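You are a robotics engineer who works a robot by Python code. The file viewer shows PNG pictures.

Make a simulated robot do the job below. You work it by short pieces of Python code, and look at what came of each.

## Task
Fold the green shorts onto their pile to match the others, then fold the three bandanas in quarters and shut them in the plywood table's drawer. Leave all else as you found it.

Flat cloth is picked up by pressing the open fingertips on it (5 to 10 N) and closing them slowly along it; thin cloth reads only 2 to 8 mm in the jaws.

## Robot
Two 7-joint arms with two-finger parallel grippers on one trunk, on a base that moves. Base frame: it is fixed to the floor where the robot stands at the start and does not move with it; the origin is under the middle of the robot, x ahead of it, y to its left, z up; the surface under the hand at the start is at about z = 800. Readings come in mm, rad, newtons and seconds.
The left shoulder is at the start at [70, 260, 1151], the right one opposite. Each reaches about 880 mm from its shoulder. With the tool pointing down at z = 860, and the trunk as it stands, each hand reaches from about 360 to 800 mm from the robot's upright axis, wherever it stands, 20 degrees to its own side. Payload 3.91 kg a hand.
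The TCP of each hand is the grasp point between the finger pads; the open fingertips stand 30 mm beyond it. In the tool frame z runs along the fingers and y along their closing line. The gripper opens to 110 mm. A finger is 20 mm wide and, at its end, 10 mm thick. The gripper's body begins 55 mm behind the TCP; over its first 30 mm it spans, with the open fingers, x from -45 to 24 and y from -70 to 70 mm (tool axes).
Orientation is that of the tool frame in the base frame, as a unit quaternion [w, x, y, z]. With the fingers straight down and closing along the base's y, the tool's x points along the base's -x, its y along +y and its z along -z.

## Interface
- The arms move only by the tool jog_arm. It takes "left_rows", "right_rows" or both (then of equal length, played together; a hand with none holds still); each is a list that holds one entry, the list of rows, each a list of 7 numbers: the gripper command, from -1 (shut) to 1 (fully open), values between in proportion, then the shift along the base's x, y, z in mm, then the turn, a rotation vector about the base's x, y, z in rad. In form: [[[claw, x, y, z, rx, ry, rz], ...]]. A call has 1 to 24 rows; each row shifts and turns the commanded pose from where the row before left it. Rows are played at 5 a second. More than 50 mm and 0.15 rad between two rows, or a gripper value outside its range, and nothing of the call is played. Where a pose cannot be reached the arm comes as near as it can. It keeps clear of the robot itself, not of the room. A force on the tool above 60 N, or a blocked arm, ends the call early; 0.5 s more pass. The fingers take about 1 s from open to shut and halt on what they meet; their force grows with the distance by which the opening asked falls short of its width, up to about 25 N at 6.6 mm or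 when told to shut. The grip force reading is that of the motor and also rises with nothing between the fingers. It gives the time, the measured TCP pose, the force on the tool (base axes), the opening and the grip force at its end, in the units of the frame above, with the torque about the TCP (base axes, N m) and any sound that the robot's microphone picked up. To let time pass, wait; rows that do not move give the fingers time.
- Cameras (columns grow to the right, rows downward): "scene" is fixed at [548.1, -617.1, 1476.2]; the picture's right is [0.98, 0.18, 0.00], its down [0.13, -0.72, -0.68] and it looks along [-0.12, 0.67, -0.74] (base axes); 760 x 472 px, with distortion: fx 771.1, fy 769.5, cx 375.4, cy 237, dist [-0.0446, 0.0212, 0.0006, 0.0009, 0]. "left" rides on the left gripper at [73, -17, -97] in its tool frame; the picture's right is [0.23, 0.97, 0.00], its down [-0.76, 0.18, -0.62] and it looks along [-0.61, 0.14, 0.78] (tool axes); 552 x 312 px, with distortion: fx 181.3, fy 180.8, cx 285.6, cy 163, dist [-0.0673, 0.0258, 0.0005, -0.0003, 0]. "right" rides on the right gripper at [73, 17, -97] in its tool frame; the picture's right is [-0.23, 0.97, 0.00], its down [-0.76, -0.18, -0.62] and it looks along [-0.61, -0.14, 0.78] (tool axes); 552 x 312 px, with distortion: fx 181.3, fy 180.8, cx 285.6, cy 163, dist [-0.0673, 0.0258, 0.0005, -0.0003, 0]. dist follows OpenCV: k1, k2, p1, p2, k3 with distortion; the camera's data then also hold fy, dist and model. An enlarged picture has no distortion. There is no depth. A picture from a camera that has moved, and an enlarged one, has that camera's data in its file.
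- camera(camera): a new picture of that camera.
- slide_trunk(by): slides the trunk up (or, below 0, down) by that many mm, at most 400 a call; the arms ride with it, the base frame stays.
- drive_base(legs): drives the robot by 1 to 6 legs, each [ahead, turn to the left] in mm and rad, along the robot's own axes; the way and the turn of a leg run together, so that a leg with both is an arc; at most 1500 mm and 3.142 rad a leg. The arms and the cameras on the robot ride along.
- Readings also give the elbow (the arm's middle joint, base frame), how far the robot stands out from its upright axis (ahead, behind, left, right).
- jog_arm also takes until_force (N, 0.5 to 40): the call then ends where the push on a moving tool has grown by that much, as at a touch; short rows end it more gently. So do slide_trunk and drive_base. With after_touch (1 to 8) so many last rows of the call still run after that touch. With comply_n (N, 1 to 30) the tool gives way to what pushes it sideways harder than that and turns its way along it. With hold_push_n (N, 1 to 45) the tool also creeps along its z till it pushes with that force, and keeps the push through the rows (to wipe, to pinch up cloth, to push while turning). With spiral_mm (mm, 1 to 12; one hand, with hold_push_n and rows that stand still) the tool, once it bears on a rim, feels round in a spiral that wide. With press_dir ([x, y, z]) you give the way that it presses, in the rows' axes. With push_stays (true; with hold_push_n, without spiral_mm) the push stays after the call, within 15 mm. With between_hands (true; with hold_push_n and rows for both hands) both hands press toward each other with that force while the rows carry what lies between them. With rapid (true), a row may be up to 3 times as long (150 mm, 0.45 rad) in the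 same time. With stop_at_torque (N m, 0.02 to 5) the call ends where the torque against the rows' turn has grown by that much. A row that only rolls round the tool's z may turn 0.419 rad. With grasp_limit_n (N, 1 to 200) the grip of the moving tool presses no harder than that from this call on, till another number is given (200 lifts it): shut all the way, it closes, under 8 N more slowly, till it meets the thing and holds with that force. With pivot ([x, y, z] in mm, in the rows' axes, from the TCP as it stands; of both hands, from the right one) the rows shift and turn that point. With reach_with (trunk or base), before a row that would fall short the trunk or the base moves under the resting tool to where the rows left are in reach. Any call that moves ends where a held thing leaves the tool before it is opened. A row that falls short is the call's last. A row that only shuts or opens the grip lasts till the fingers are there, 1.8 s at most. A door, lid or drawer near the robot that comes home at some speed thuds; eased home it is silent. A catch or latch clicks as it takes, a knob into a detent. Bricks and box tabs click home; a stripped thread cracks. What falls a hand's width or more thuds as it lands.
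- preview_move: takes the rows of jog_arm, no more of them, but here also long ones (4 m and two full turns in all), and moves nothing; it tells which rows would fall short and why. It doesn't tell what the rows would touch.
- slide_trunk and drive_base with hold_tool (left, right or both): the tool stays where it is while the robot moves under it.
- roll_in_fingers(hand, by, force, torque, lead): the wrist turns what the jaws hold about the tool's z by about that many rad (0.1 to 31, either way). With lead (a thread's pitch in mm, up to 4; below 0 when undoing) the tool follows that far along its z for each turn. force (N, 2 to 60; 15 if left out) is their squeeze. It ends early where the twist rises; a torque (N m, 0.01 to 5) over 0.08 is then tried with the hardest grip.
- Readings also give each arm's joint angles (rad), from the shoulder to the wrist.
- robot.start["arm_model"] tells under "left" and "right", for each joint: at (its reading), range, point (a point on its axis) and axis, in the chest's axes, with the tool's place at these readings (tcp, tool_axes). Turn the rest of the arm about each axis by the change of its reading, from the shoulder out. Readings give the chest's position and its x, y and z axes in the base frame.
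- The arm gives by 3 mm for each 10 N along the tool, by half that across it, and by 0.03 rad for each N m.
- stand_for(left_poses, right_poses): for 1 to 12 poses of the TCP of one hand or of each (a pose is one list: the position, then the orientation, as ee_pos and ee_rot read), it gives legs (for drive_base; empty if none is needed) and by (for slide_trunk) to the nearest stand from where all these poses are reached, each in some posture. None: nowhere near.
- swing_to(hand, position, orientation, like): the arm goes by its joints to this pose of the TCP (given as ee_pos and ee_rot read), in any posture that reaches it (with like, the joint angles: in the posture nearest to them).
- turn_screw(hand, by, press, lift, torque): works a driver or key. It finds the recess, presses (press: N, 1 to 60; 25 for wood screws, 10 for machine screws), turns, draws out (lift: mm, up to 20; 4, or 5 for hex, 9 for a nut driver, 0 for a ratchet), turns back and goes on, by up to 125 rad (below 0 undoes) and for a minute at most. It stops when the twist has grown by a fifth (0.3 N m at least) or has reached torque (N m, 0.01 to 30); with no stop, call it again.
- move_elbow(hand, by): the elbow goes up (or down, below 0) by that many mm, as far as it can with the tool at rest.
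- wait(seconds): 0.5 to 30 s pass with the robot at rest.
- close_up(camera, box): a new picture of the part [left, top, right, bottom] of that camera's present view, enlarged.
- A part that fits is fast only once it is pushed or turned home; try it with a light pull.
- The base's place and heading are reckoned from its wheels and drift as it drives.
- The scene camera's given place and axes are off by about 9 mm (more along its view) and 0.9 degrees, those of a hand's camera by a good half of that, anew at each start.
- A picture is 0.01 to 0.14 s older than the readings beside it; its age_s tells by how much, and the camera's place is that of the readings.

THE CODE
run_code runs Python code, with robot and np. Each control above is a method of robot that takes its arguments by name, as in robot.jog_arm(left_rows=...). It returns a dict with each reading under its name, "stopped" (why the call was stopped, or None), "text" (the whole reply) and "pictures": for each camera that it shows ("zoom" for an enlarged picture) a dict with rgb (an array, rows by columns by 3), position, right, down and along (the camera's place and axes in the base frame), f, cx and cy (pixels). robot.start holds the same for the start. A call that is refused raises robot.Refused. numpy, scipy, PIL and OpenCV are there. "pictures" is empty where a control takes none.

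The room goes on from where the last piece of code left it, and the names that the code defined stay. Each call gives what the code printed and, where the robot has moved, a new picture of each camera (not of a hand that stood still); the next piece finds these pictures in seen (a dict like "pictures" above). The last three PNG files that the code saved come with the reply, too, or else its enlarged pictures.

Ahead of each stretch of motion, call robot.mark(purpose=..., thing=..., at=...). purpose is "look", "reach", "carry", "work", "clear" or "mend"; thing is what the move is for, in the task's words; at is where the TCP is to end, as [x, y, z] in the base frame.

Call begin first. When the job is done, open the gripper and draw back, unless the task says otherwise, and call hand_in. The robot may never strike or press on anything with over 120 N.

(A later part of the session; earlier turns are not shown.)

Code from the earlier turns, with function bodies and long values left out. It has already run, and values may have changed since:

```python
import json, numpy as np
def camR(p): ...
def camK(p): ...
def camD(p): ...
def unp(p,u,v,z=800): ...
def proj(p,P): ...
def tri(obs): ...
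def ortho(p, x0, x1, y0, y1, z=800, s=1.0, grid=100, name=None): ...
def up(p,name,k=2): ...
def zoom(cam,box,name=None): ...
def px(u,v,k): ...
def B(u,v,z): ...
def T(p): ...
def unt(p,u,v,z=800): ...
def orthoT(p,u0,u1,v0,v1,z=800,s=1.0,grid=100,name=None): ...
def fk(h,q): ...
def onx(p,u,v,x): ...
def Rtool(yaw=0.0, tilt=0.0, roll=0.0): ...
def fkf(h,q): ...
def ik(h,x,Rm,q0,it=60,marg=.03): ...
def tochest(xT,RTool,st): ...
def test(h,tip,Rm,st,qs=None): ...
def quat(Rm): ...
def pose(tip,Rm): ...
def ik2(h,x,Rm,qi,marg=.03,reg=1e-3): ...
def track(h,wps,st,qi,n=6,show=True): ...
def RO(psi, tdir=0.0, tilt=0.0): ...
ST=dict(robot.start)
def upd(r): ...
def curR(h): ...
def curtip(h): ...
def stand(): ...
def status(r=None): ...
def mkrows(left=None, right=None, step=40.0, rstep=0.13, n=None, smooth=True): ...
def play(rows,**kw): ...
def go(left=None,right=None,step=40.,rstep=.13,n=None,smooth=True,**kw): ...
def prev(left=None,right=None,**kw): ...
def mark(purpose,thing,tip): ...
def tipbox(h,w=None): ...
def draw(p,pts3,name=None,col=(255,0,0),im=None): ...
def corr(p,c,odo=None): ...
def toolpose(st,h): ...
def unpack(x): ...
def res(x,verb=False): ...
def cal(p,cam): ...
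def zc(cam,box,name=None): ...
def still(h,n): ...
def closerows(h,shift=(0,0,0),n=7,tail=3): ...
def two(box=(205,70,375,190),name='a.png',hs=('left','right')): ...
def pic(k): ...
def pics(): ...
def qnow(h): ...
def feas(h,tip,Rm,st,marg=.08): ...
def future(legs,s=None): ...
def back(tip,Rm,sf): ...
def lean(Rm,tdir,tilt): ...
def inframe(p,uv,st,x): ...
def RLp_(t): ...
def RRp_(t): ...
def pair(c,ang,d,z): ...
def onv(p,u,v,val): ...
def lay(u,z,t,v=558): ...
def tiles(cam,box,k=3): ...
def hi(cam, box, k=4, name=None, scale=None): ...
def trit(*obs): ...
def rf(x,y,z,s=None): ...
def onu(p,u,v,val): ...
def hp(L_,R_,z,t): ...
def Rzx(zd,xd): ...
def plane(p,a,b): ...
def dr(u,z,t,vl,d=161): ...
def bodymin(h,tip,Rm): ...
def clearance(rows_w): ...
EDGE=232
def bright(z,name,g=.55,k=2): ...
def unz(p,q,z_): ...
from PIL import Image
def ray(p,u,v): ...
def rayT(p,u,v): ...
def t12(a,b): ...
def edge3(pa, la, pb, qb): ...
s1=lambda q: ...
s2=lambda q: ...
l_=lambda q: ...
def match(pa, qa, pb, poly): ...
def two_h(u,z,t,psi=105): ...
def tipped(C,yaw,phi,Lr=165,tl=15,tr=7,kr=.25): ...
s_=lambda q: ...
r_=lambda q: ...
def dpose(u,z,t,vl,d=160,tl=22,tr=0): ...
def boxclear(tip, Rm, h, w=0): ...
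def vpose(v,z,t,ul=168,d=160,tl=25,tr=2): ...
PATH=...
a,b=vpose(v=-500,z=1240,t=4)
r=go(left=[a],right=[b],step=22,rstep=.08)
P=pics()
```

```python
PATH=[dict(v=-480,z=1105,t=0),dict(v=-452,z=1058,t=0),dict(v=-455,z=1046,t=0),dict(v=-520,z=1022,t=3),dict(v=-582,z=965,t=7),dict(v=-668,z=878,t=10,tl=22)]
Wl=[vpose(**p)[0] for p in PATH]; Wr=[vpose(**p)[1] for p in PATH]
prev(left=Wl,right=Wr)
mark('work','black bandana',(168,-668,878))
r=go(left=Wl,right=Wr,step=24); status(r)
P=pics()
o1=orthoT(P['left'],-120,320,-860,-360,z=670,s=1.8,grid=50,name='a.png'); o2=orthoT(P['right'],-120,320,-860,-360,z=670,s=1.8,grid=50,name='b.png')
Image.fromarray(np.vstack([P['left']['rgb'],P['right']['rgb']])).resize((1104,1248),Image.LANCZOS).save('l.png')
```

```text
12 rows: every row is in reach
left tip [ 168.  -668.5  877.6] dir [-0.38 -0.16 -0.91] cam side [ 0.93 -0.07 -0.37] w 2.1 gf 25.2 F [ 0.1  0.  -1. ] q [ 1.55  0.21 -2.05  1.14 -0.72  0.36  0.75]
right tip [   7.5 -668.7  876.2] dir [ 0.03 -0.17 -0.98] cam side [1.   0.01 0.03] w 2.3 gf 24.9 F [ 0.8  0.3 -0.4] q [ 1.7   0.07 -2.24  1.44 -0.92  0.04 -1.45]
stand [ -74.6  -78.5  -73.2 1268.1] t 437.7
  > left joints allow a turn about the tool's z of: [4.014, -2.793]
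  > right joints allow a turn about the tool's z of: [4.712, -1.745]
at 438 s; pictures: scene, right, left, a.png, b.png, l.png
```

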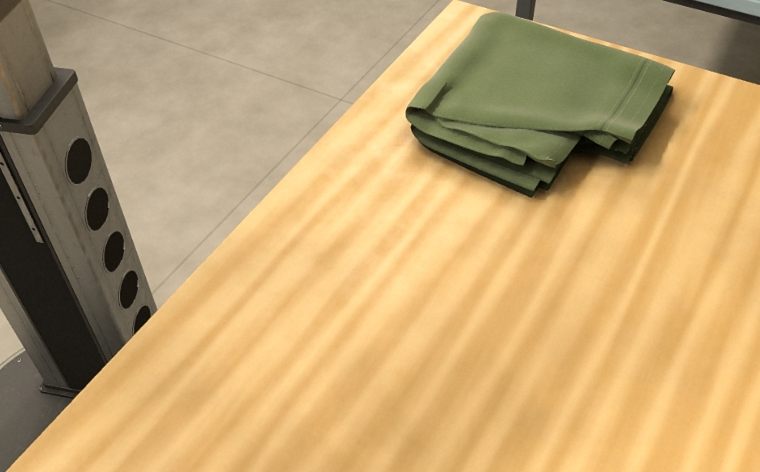

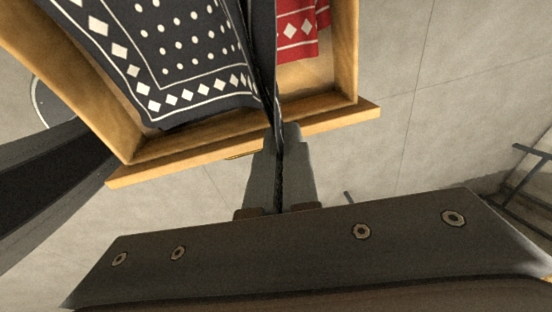

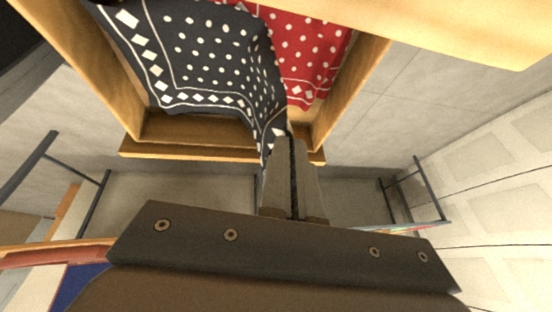

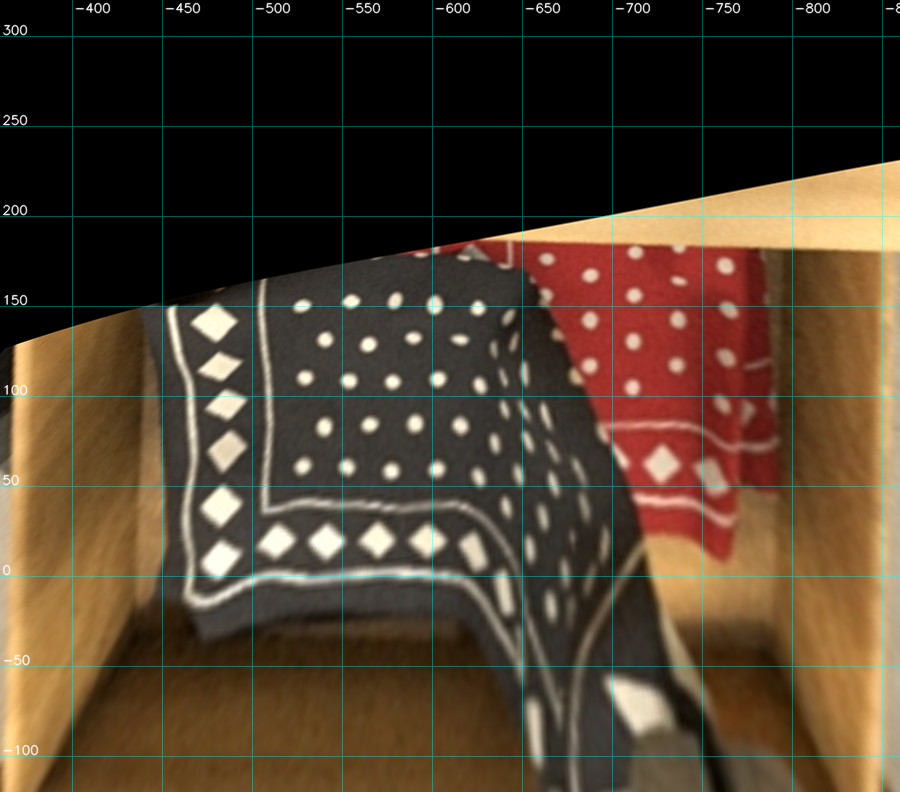

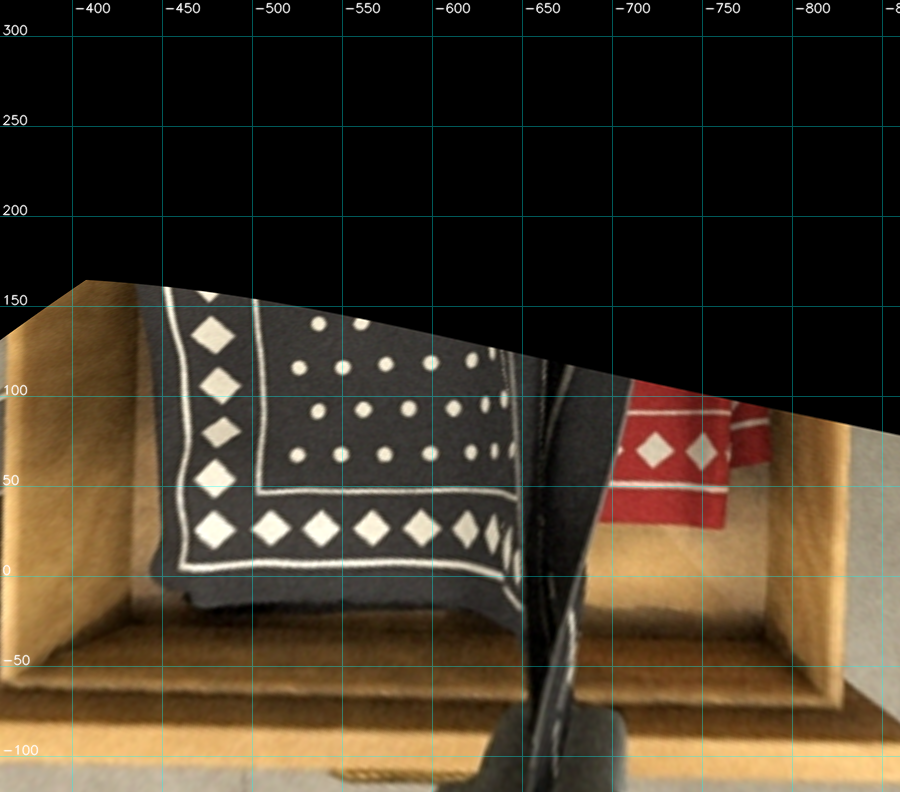

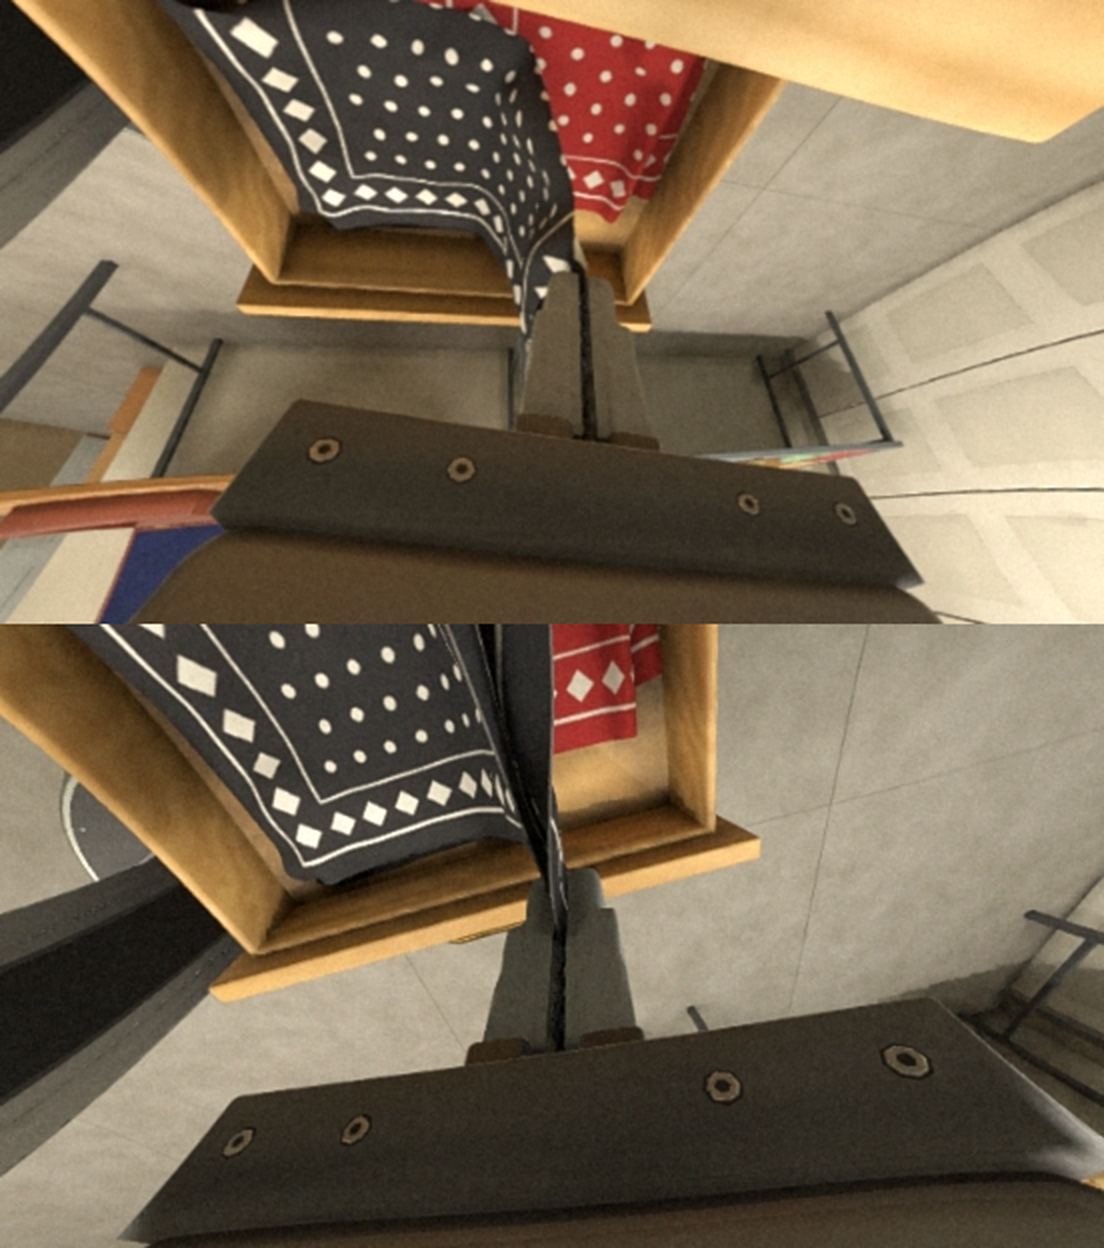

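```python
Ra=hi('right',(20,0,290,150),k=4); bright(Ra,'a.png',.55,1.1)
La=hi('left',(70,0,310,130),k=4); bright(La,'b.png',.55,1.1)
PATH=[dict(v=-612,z=822,t=12,tl=17),dict(v=-530,z=745,t=15,tl=8)]
Wl=[vpose(**p)[0] for p in PATH]; Wr=[vpose(**p)[1] for p in PATH]
Wl.append(vpose(v=-489,z=716,t=18,tl=2,ul=168)[0]); Wr.append(vpose(v=-490,z=711,t=16,tr=-1,ul=171)[1])
print(np.array(boxclear(Wl[-1][0],Wl[-1][1],'left',22)),np.array(boxclear(Wr[-1][0],Wr[-1][1],'right',22)))
prev(left=Wl,right=Wr)
```

```text
[  7. 160.  17. 159. 273.] [122.  14.  18.  28. 266.]
7 rows: every row is in reach
at 438 s; pictures: scene, a.png, b.png
```

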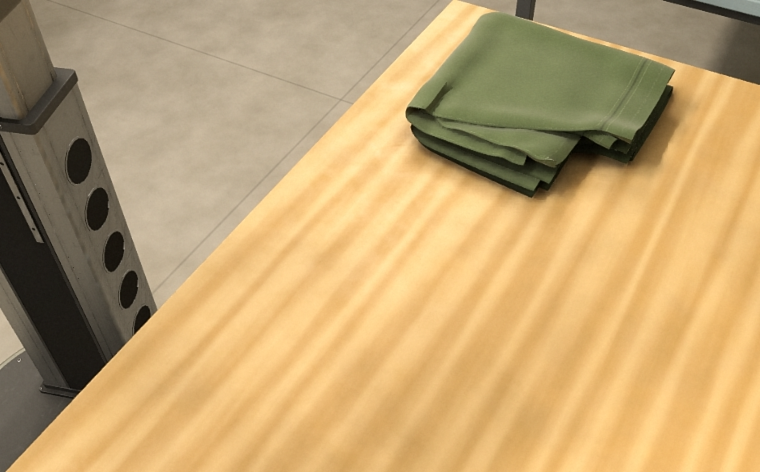

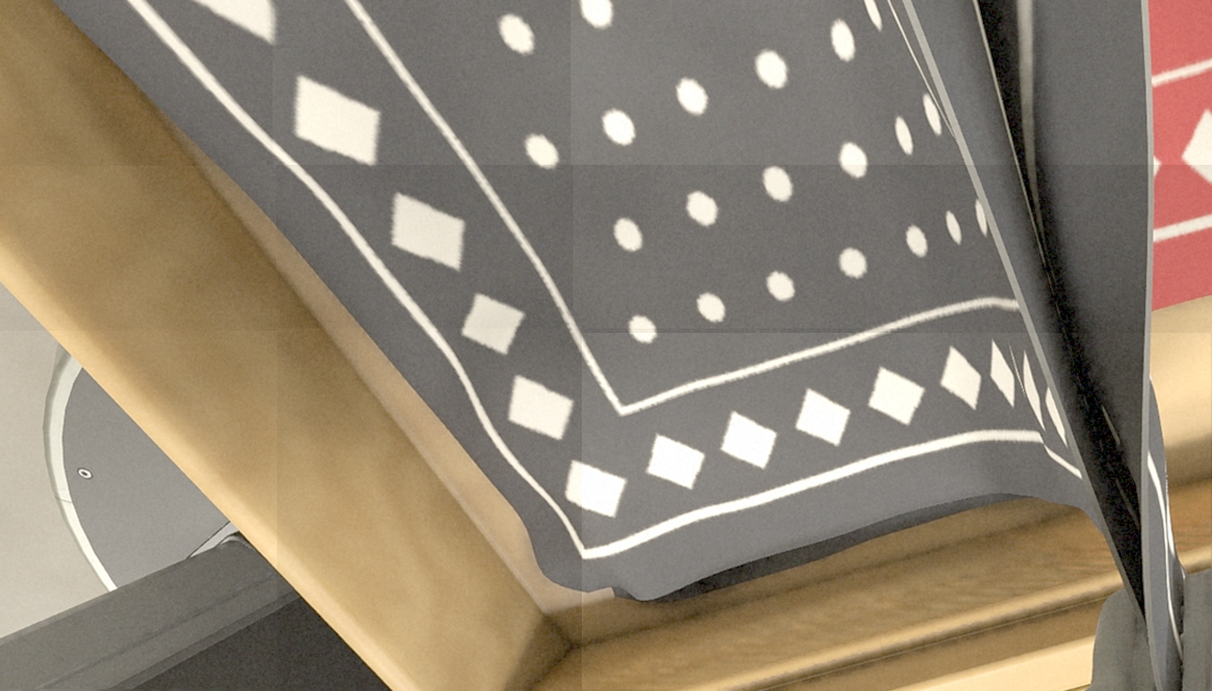

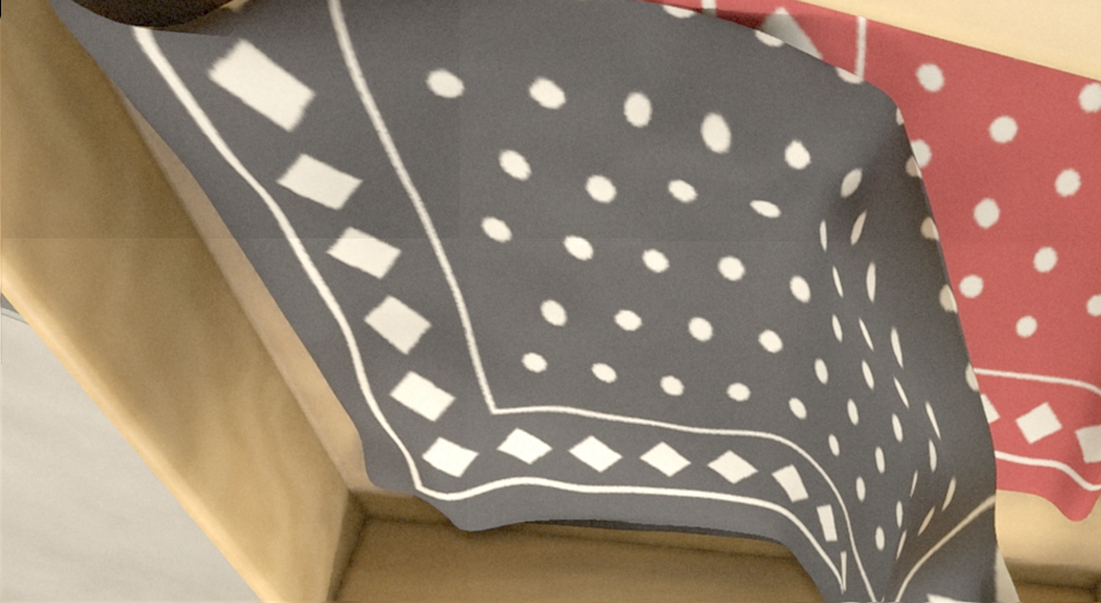

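```python
l_=lambda q:(La,q[0]/1.1,q[1]/1.1); r_=lambda q:(Ra,q[0]/1.1,q[1]/1.1)
for n,a,b in[('line corner',(418,488),(585,555)),('d1',(450,456),(595,489)),('h2',(422,396),(540,406)),('h3',(398,324),(492,323)),('h4',(364,253),(428,231)),('h5',(319,181),(337,119)),('inner',(493,412),(622,412)),('s2',(523,445),(675,461)),('s3',(595,454),(748,440)),('s4',(665,458),(823,416)),('s5',(732,467),(897,396)),('dot11',(534,362),(643,329)),('dot13',(672,385),(780,286)),('dot31',(496,229),(541,151))]:
    print(n,trit(l_(a),r_(b)))
Rz=zc('right',(125,95,205,140)); bright(Rz,'a.png',.5,2)
Lz=zc('left',(140,85,220,130)); bright(Lz,'b.png',.5,2)
Lz2=zc('left',(70,0,150,45)); bright(Lz2,'c.png',.45,2)
```

```text
line corner (array([   8.5, -474.9,  689.9]), array([0.9, 0.9]))
d1 (array([  27.8, -492.6,  690.3]), array([1.2, 1.2]))
h2 (array([  55.1, -492.6,  689.7]), array([0.9, 0.9]))
h3 (array([  79.2, -492.2,  683.7]), array([1.3, 1.3]))
h4 (array([ 103.9, -492.2,  684.5]), array([1.2, 1.2]))
h5 (array([ 129.4, -493.5,  693. ]), array([1., 1.]))
inner (array([  46.7, -512.4,  684.3]), array([1.1, 1.1]))
s2 (array([  27.6, -516.9,  679.7]), array([1.1, 1.1]))
s3 (array([  27.5, -544. ,  680.4]), array([1.2, 1.2]))
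s4 (array([  27.8, -571.3,  678.7]), array([1.1, 1.1]))
s5 (array([  27.3, -598.4,  679.3]), array([1.1, 1.1]))
dot11 (array([  66.7, -530.6,  678.4]), array([1.2, 1.2]))
dot13 (array([  67.4, -578.9,  682.4]), array([1.5, 1.5]))
dot31 (array([ 114.2, -531.3,  678. ]), array([1.4, 1.4]))
at 438 s; pictures: a.png, b.png, c.png
```

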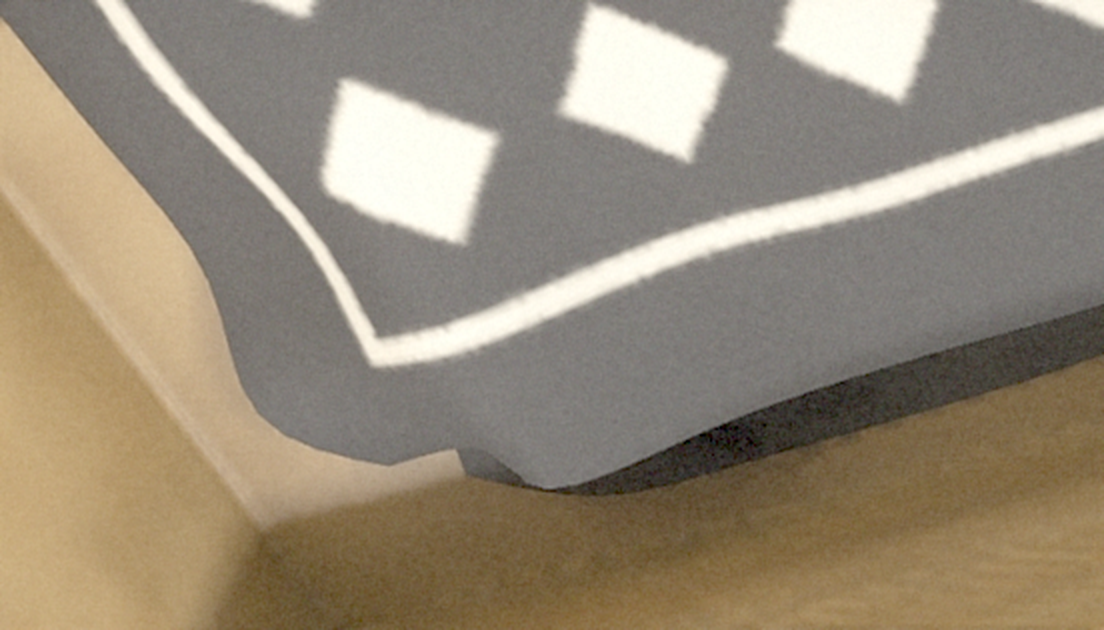

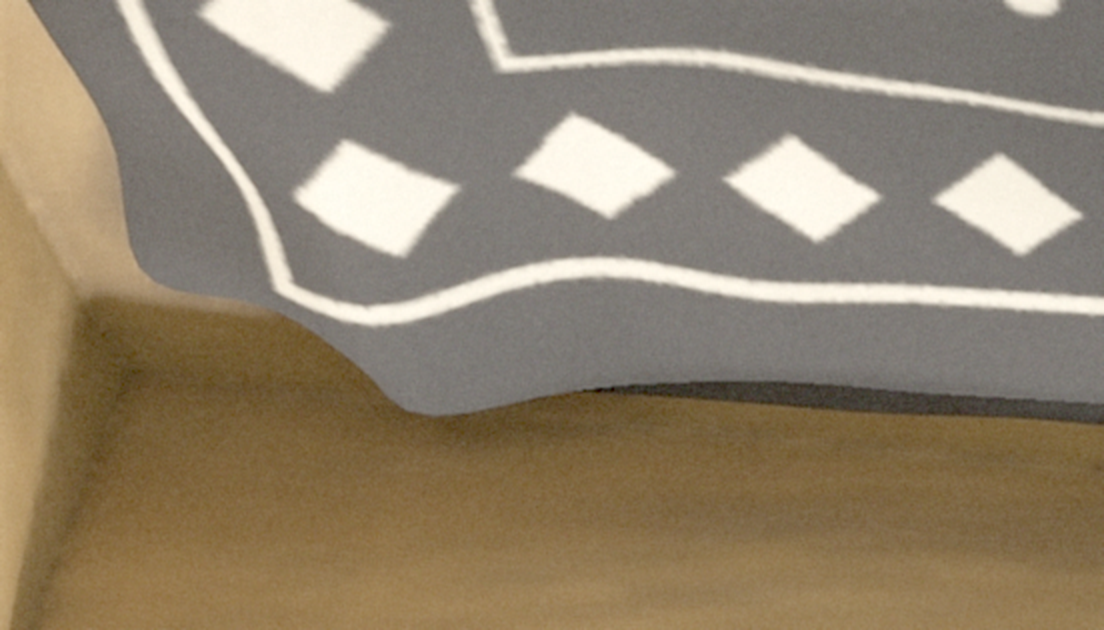

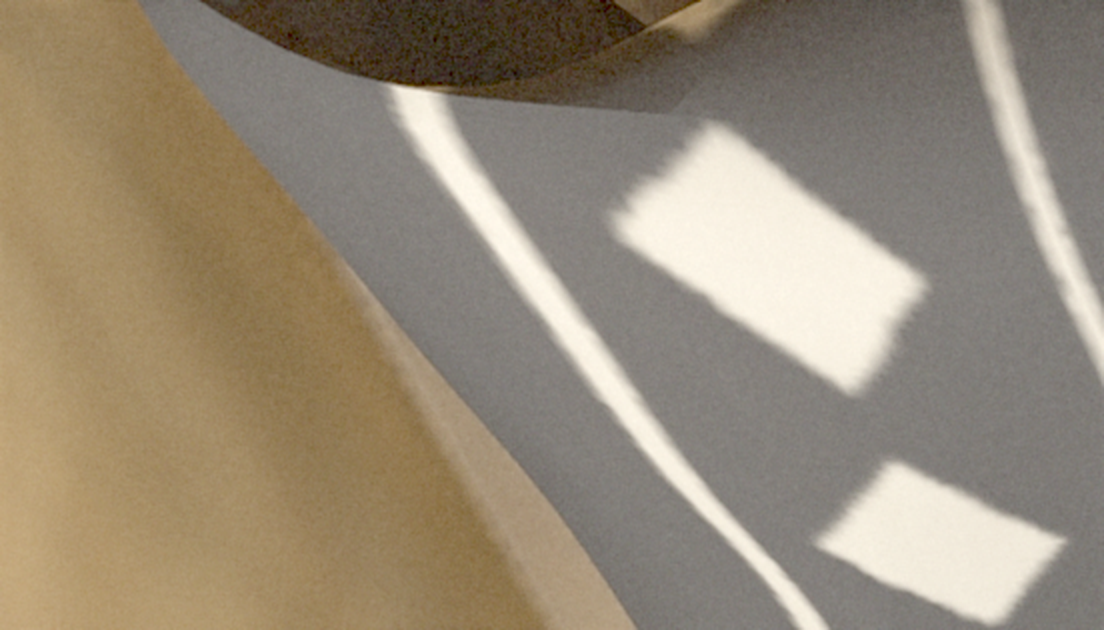

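```python
PATH=[dict(v=-700,z=897,t=10,tl=22),dict(v=-738,z=903,t=12,tl=22)]
Wl=[vpose(**p)[0] for p in PATH]; Wr=[vpose(**p)[1] for p in PATH]
prev(left=Wl,right=Wr)
r=go(left=Wl,right=Wr,step=14); status(r)
Ra=hi('right',(20,0,370,150),k=3); bright(Ra,'a.png',.55,1.1)
La=hi('left',(50,0,370,130),k=3); bright(La,'b.png',.55,1.1)
```

```text
2 rows: every row is in reach
left tip [ 168.4 -738.4  903.3] dir [-0.38 -0.2  -0.91] cam side [ 0.93 -0.08 -0.37] w 2.1 gf 25.1 F [ 0.1  0.1 -1.3] q [ 1.54  0.02 -2.13  0.7  -0.72  0.61  0.66]
right tip [   8.2 -738.2  900.9] dir [ 0.03 -0.2  -0.98] cam side [1.   0.01 0.03] w 2.3 gf 24.7 F [ 0.9  0.  -0.4] q [ 1.69  0.05 -2.22  1.18 -0.95  0.14 -1.65]
stand [ -74.6  -78.5  -73.2 1269.5] t 439.6
  > left joints allow a turn about the tool's z of: [4.014, -2.793]
  > right joints allow a turn about the tool's z of: [5.061, -1.571]
at 440 s; pictures: scene, right, left, a.png, b.png
```

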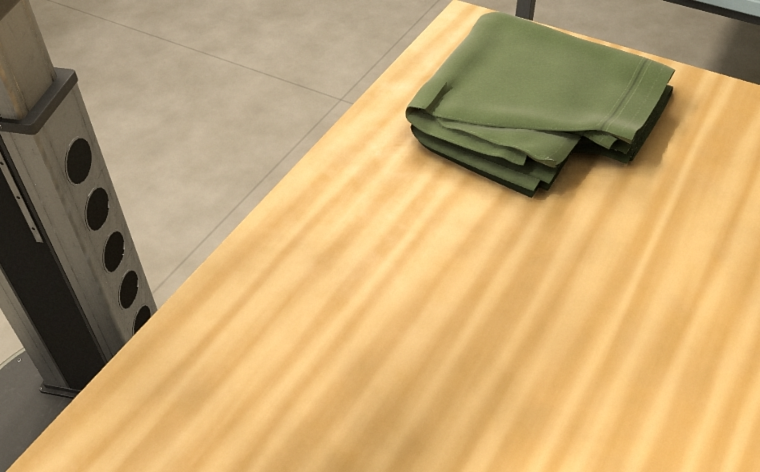

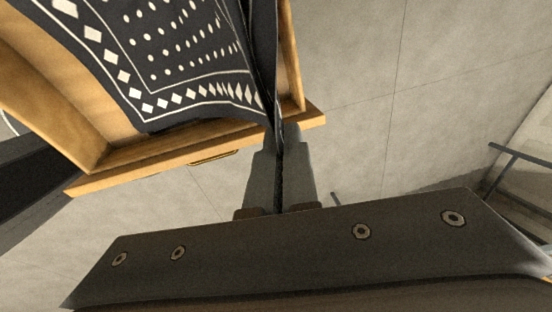

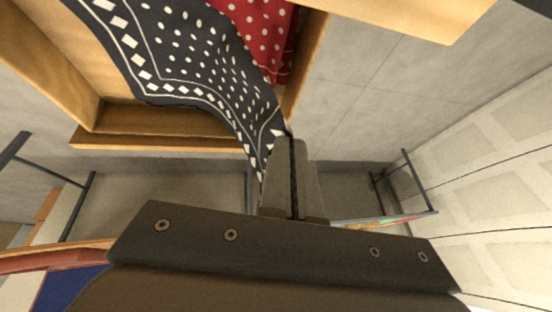

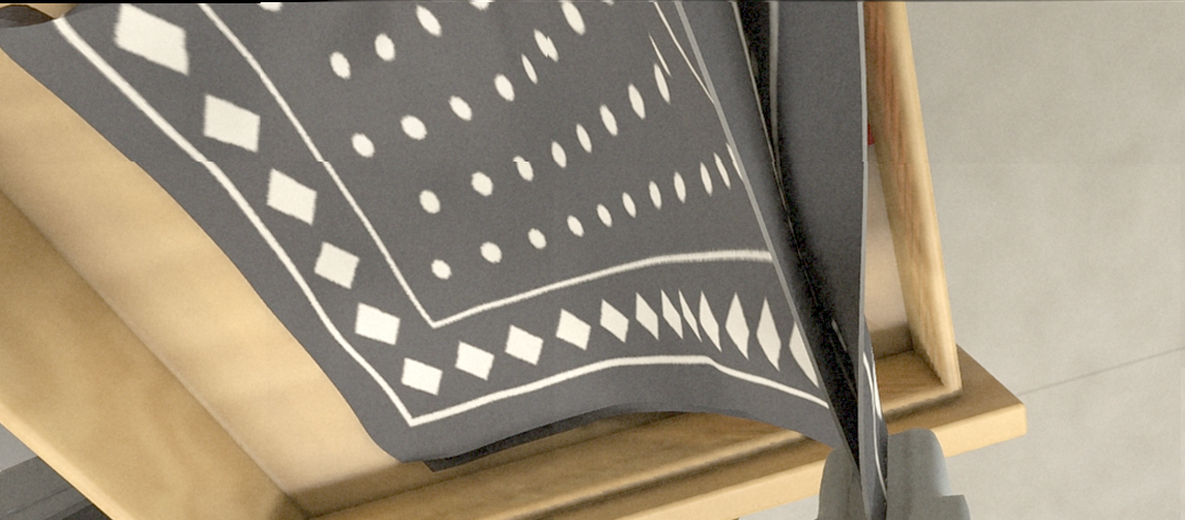

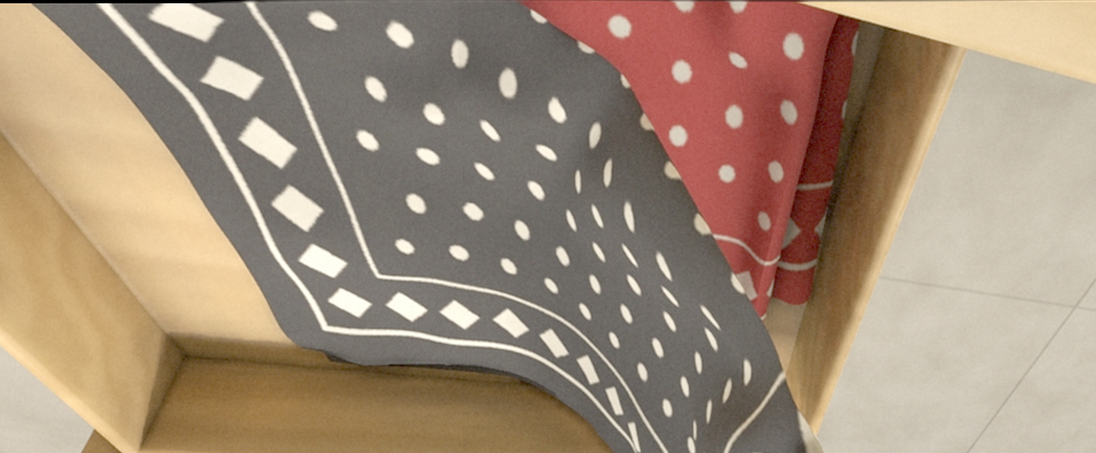

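```python
Ra=hi('right',(0,0,220,150),k=5); bright(Ra,'a.png',.55,1.1)
La=hi('left',(50,0,230,130),k=5); bright(La,'b.png',.55,1.1)
```

```text
at 440 s; pictures: a.png, b.png
```

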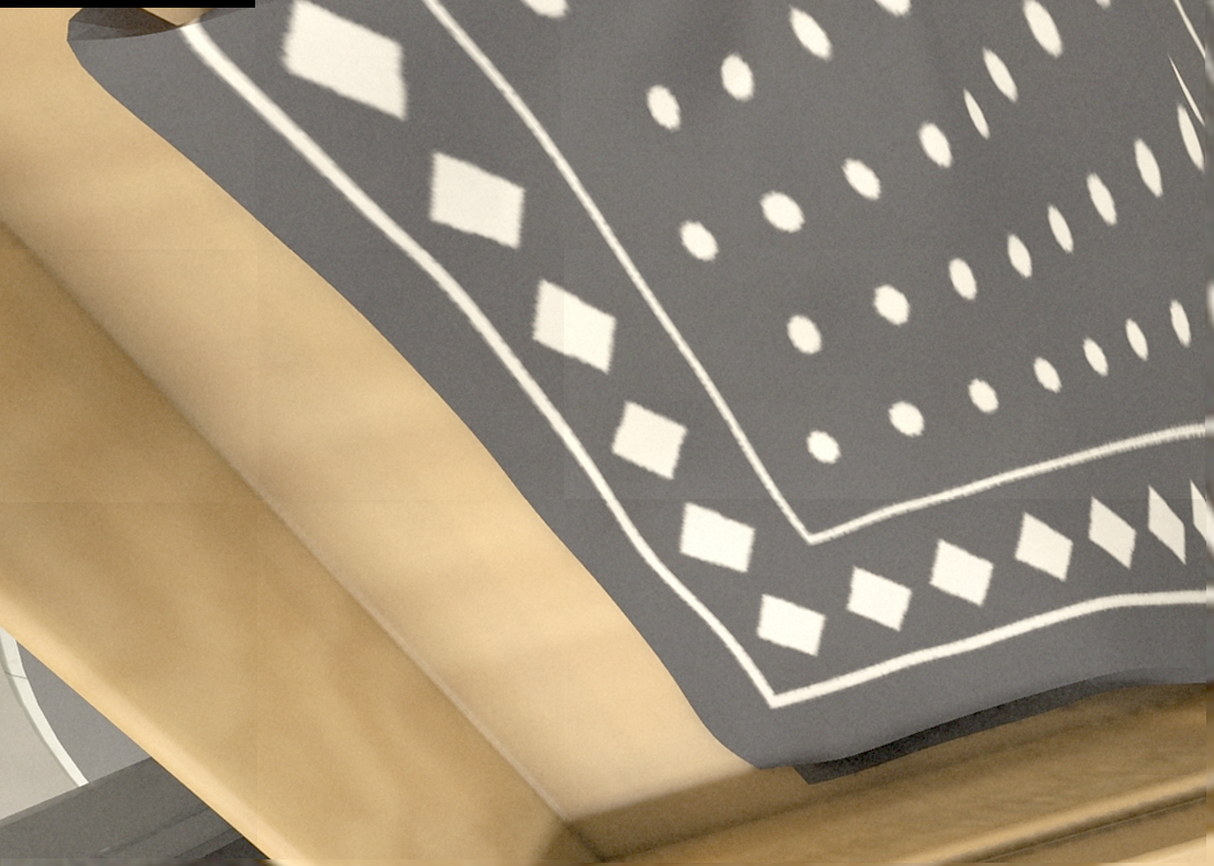

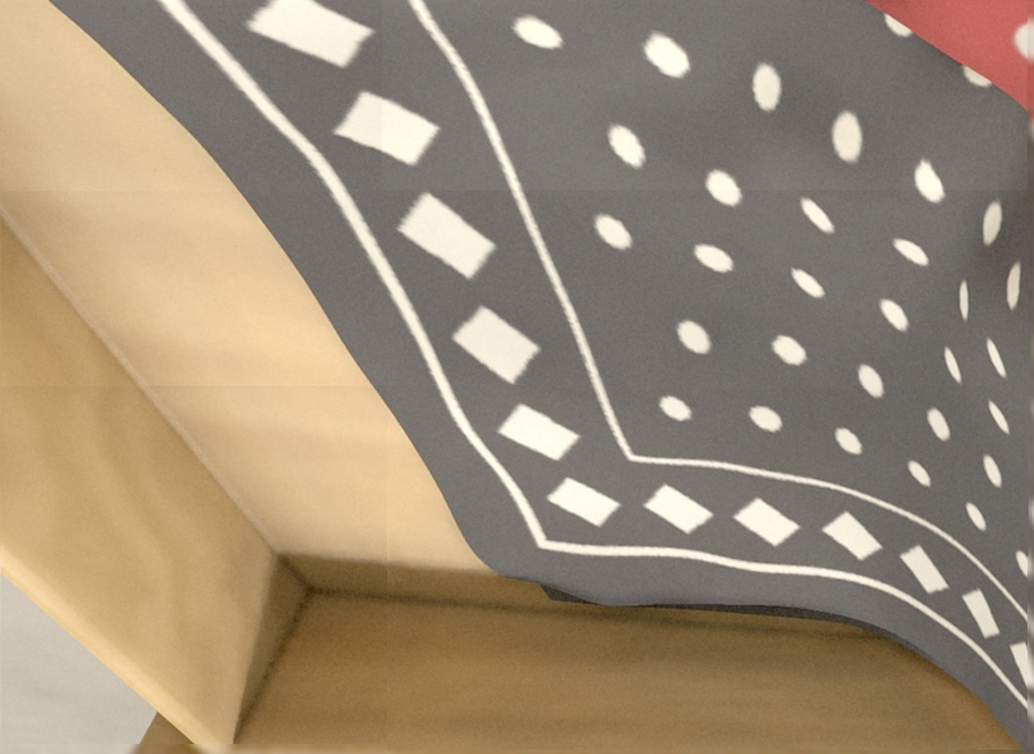

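```python
l_=lambda q:(La,q[0]/1.1,q[1]/1.1); r_=lambda q:(Ra,q[0]/1.1,q[1]/1.1)
for n,a,b in[('line corner',(541,545),(773,706)),('under corner',(549,600),(810,783)),('d1',(583,501),(790,625)),('h2',(538,431),(716,538)),('h3',(496,344),(649,440)),('h4',(446,235),(574,326)),('h5',(386,128),(476,200)),('h6',(309,25),(345,60)),('inner',(631,457),(811,541)),('s2',(678,508),(879,598)),('s3',(767,521),(961,573)),('s4',(852,535),(1044,546))]:
    print(n,trit(l_(a),r_(b)))
```

```text
line corner (array([   4.8, -521.5,  679.9]), array([1.3, 1.3]))
under corner (array([ -21. , -513.9,  678.7]), array([0.6, 0.6]))
d1 (array([  24.8, -541.3,  680.1]), array([1.3, 1.3]))
h2 (array([  51.4, -540.1,  682.8]), array([1.3, 1.3]))
h3 (array([  76.8, -540.1,  681.2]), array([1.3, 1.3]))
h4 (array([ 103.5, -540.1,  678.3]), array([1.2, 1.2]))
h5 (array([ 129.3, -541.5,  683.4]), array([1.3, 1.3]))
h6 (array([ 152.9, -543.1,  695.1]), array([1.5, 1.5]))
inner (array([  43.9, -561.4,  680.7]), array([1.3, 1.3]))
s2 (array([  24.7, -568.1,  679.1]), array([1.2, 1.2]))
s3 (array([  25.2, -594.9,  681.9]), array([1.4, 1.4]))
s4 (array([  26.1, -621.8,  685.9]), array([1.1, 1.1]))
at 440 s; pictures: none, as the robot has not moved
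```

```python
PATH=[dict(v=-718,z=852,t=11,tl=20),dict(v=-655,z=800,t=12,tl=15),dict(v=-588,z=745,t=16,tl=8)]
Wl=[vpose(**p)[0] for p in PATH]; Wr=[vpose(**p)[1] for p in PATH]
Wl.append(vpose(v=-547,z=719,t=22,tl=2,ul=166)[0]); Wr.append(vpose(v=-547,z=714,t=20,tr=-1,ul=170)[1])
print(np.array(boxclear(Wl[-1][0],Wl[-1][1],'left',22)),np.array(boxclear(Wr[-1][0],Wr[-1][1],'right',22)))
prev(left=Wl,right=Wr)
mark('work','black bandana',Wl[-1][0])
r=go(left=Wl,right=Wr,step=22); status(r)
Ra=hi('right',(60,0,460,190),k=3); bright(Ra,'a.png',.55,1.0)
La=hi('left',(90,0,490,190),k=3); bright(La,'b.png',.55,1.0)
```

```text
[  5. 157.  40. 153. 223.] [123.   7.  38.  27. 221.]
7 rows: every row is in reach
left tip [ 165.7 -547.6  719.5] dir [-0.03 -0.37 -0.93] cam side [ 1.   -0.01 -0.03] w 2.1 gf 24.5 F [-0.3 -0.2 -1. ] q [ 1.26  0.25 -2.15  1.55 -0.64 -0.58  0.88]
right tip [  10.3 -546.8  712.3] dir [-0.01 -0.34 -0.94] cam side [ 1.   -0.01 -0.01] w 2.3 gf 25.1 F [ 1.5  0.1 -0.2] q [ 1.25 -0.06 -2.2   1.45 -1.05 -0.58 -1.26]
stand [ -74.6  -78.5  -73.2 1270.4] t 443.3
  > left joints allow a turn about the tool's z of: [4.189, -4.887]
  > right joints allow a turn about the tool's z of: [6.283, -1.92]
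at 444 s; pictures: scene, right, left, a.png, b.png
```

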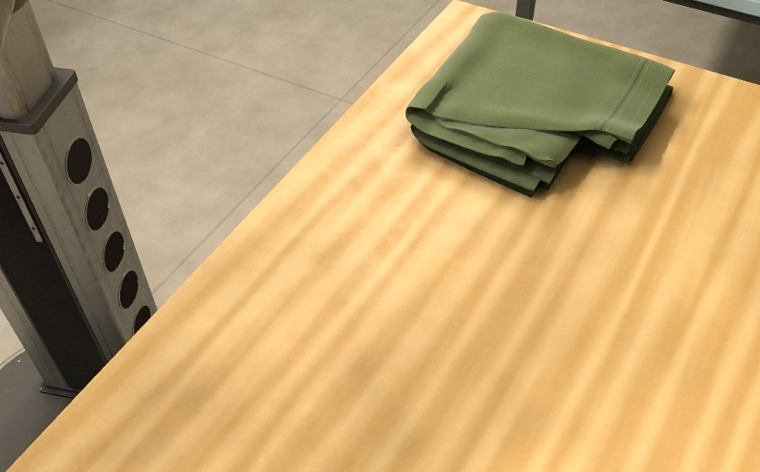

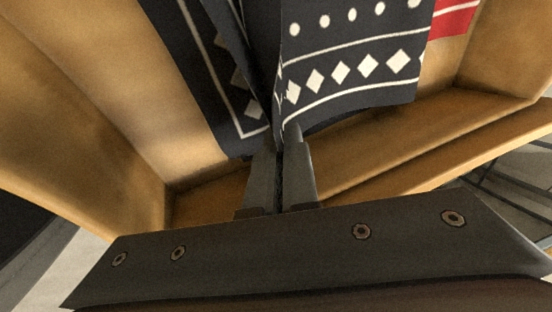

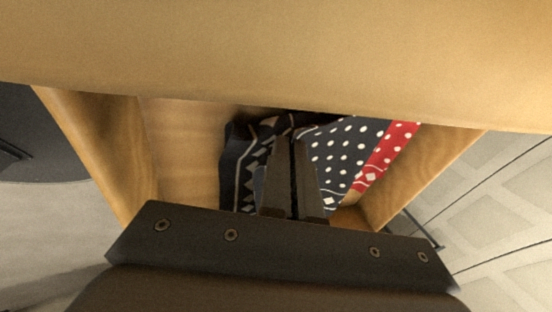

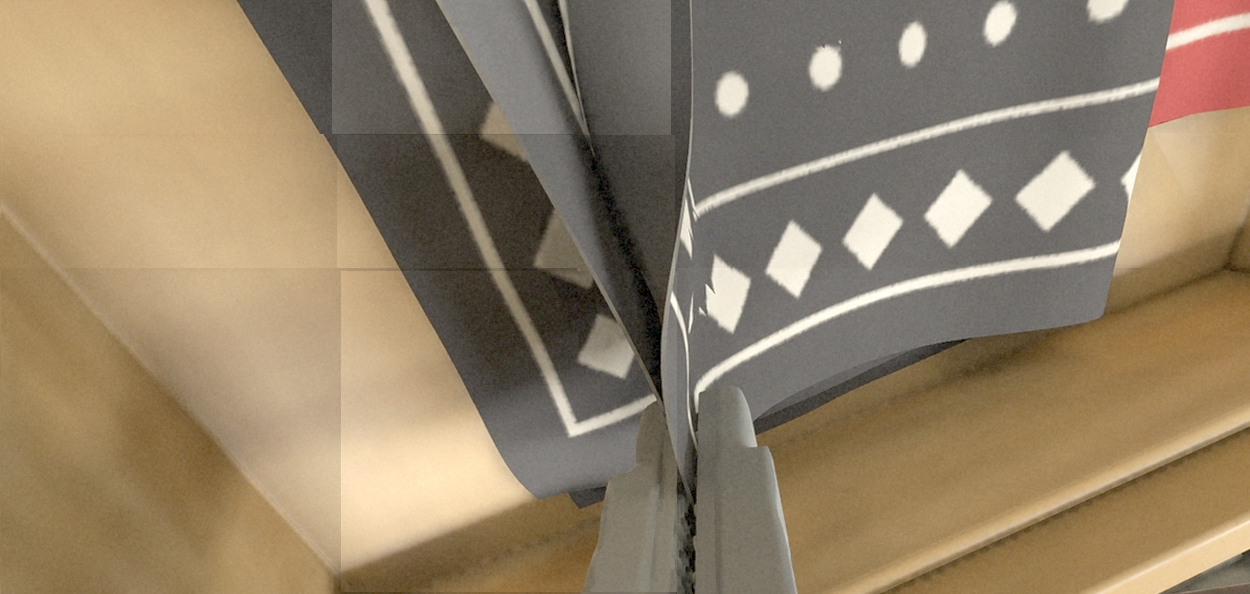

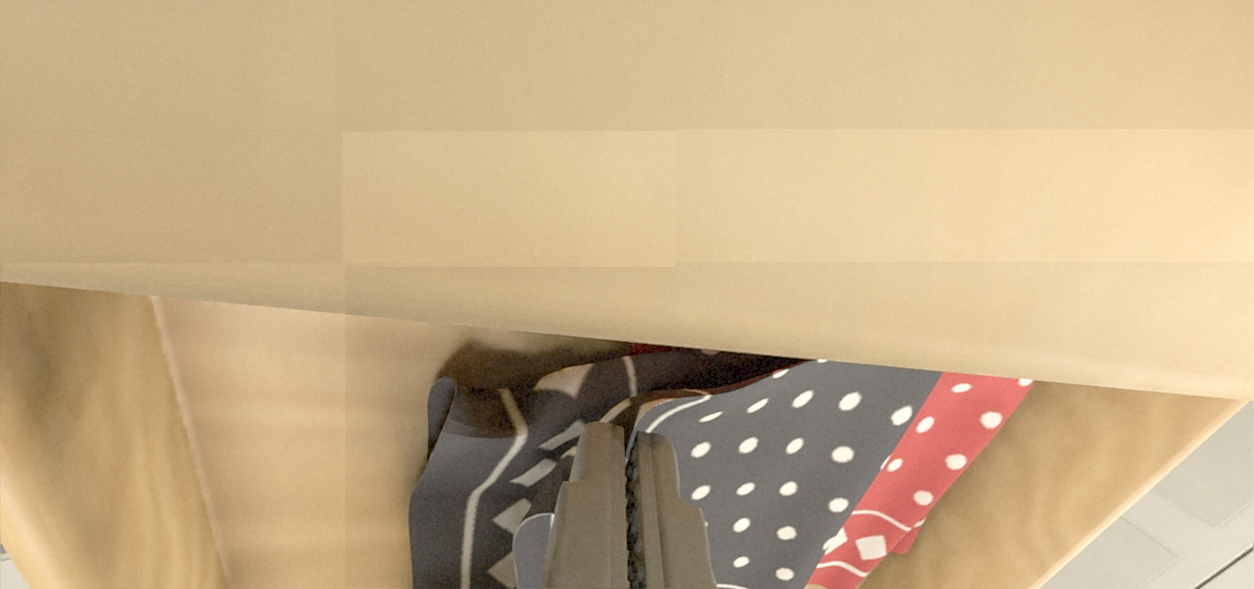

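```python
a=vpose(v=-534,z=720,t=24,tl=2,ul=166)[0]; b=vpose(v=-534,z=715,t=21,tr=-1,ul=171)[1]
print(np.array(boxclear(a[0],a[1],'left',24)),np.array(boxclear(b[0],b[1],'right',24)))
r=go(left=[a],right=[b],n=2)
mark('clear','black bandana',(170,-480,860))
r=play({'left':[[24/55-1,0,0,0,0,0,0]]*2,'right':[[24/55-1,0,0,0,0,0,0]]*2})
Wl=[((166,-512,745),a[1],26),((175,-480,870),lean(RO(180),-90,14),34)]
Wr=[((12,-512,740),b[1],26),((20,-490,870),lean(RO(180),-90,12),34)]
r=go(left=Wl,right=Wr,step=22); status(r)
Ra=hi('right',(130,0,460,170),k=4); bright(Ra,'a.png',.55,.9)
La=hi('left',(170,0,490,170),k=4); bright(La,'b.png',.55,.9)
o1=orthoT(La,-60,260,-820,-420,z=690,s=2.2,grid=50,name='c.png')
```

```text
[  3. 157.  35. 153. 236.] [122.   6.  34.  28. 234.]
left tip [ 175.1 -480.2  870.2] dir [ 0.   -0.25 -0.97] cam side [1. 0. 0.] w 33.2 gf 0.0 F [-0.1 -0.3 -0.8] q [ 1.59  0.3  -2.05  2.05 -1.1  -0.44  1.4 ]
right tip [  19.6 -489.5  869.9] dir [-0.   -0.21 -0.98] cam side [ 1.  0. -0.] w 34.2 gf 0.1 F [ 0.8  0.3 -0.2] q [ 1.62 -0.09 -2.06  1.92 -1.22 -0.28 -0.86]
stand [ -74.6  -78.5  -73.2 1269.6] t 447.8
  > left joints allow a turn about the tool's z of: [4.538, -1.571]
  > right joints allow a turn about the tool's z of: [3.84, -2.269]
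at 448 s; pictures: scene, right, left, a.png, b.png, c.png
```

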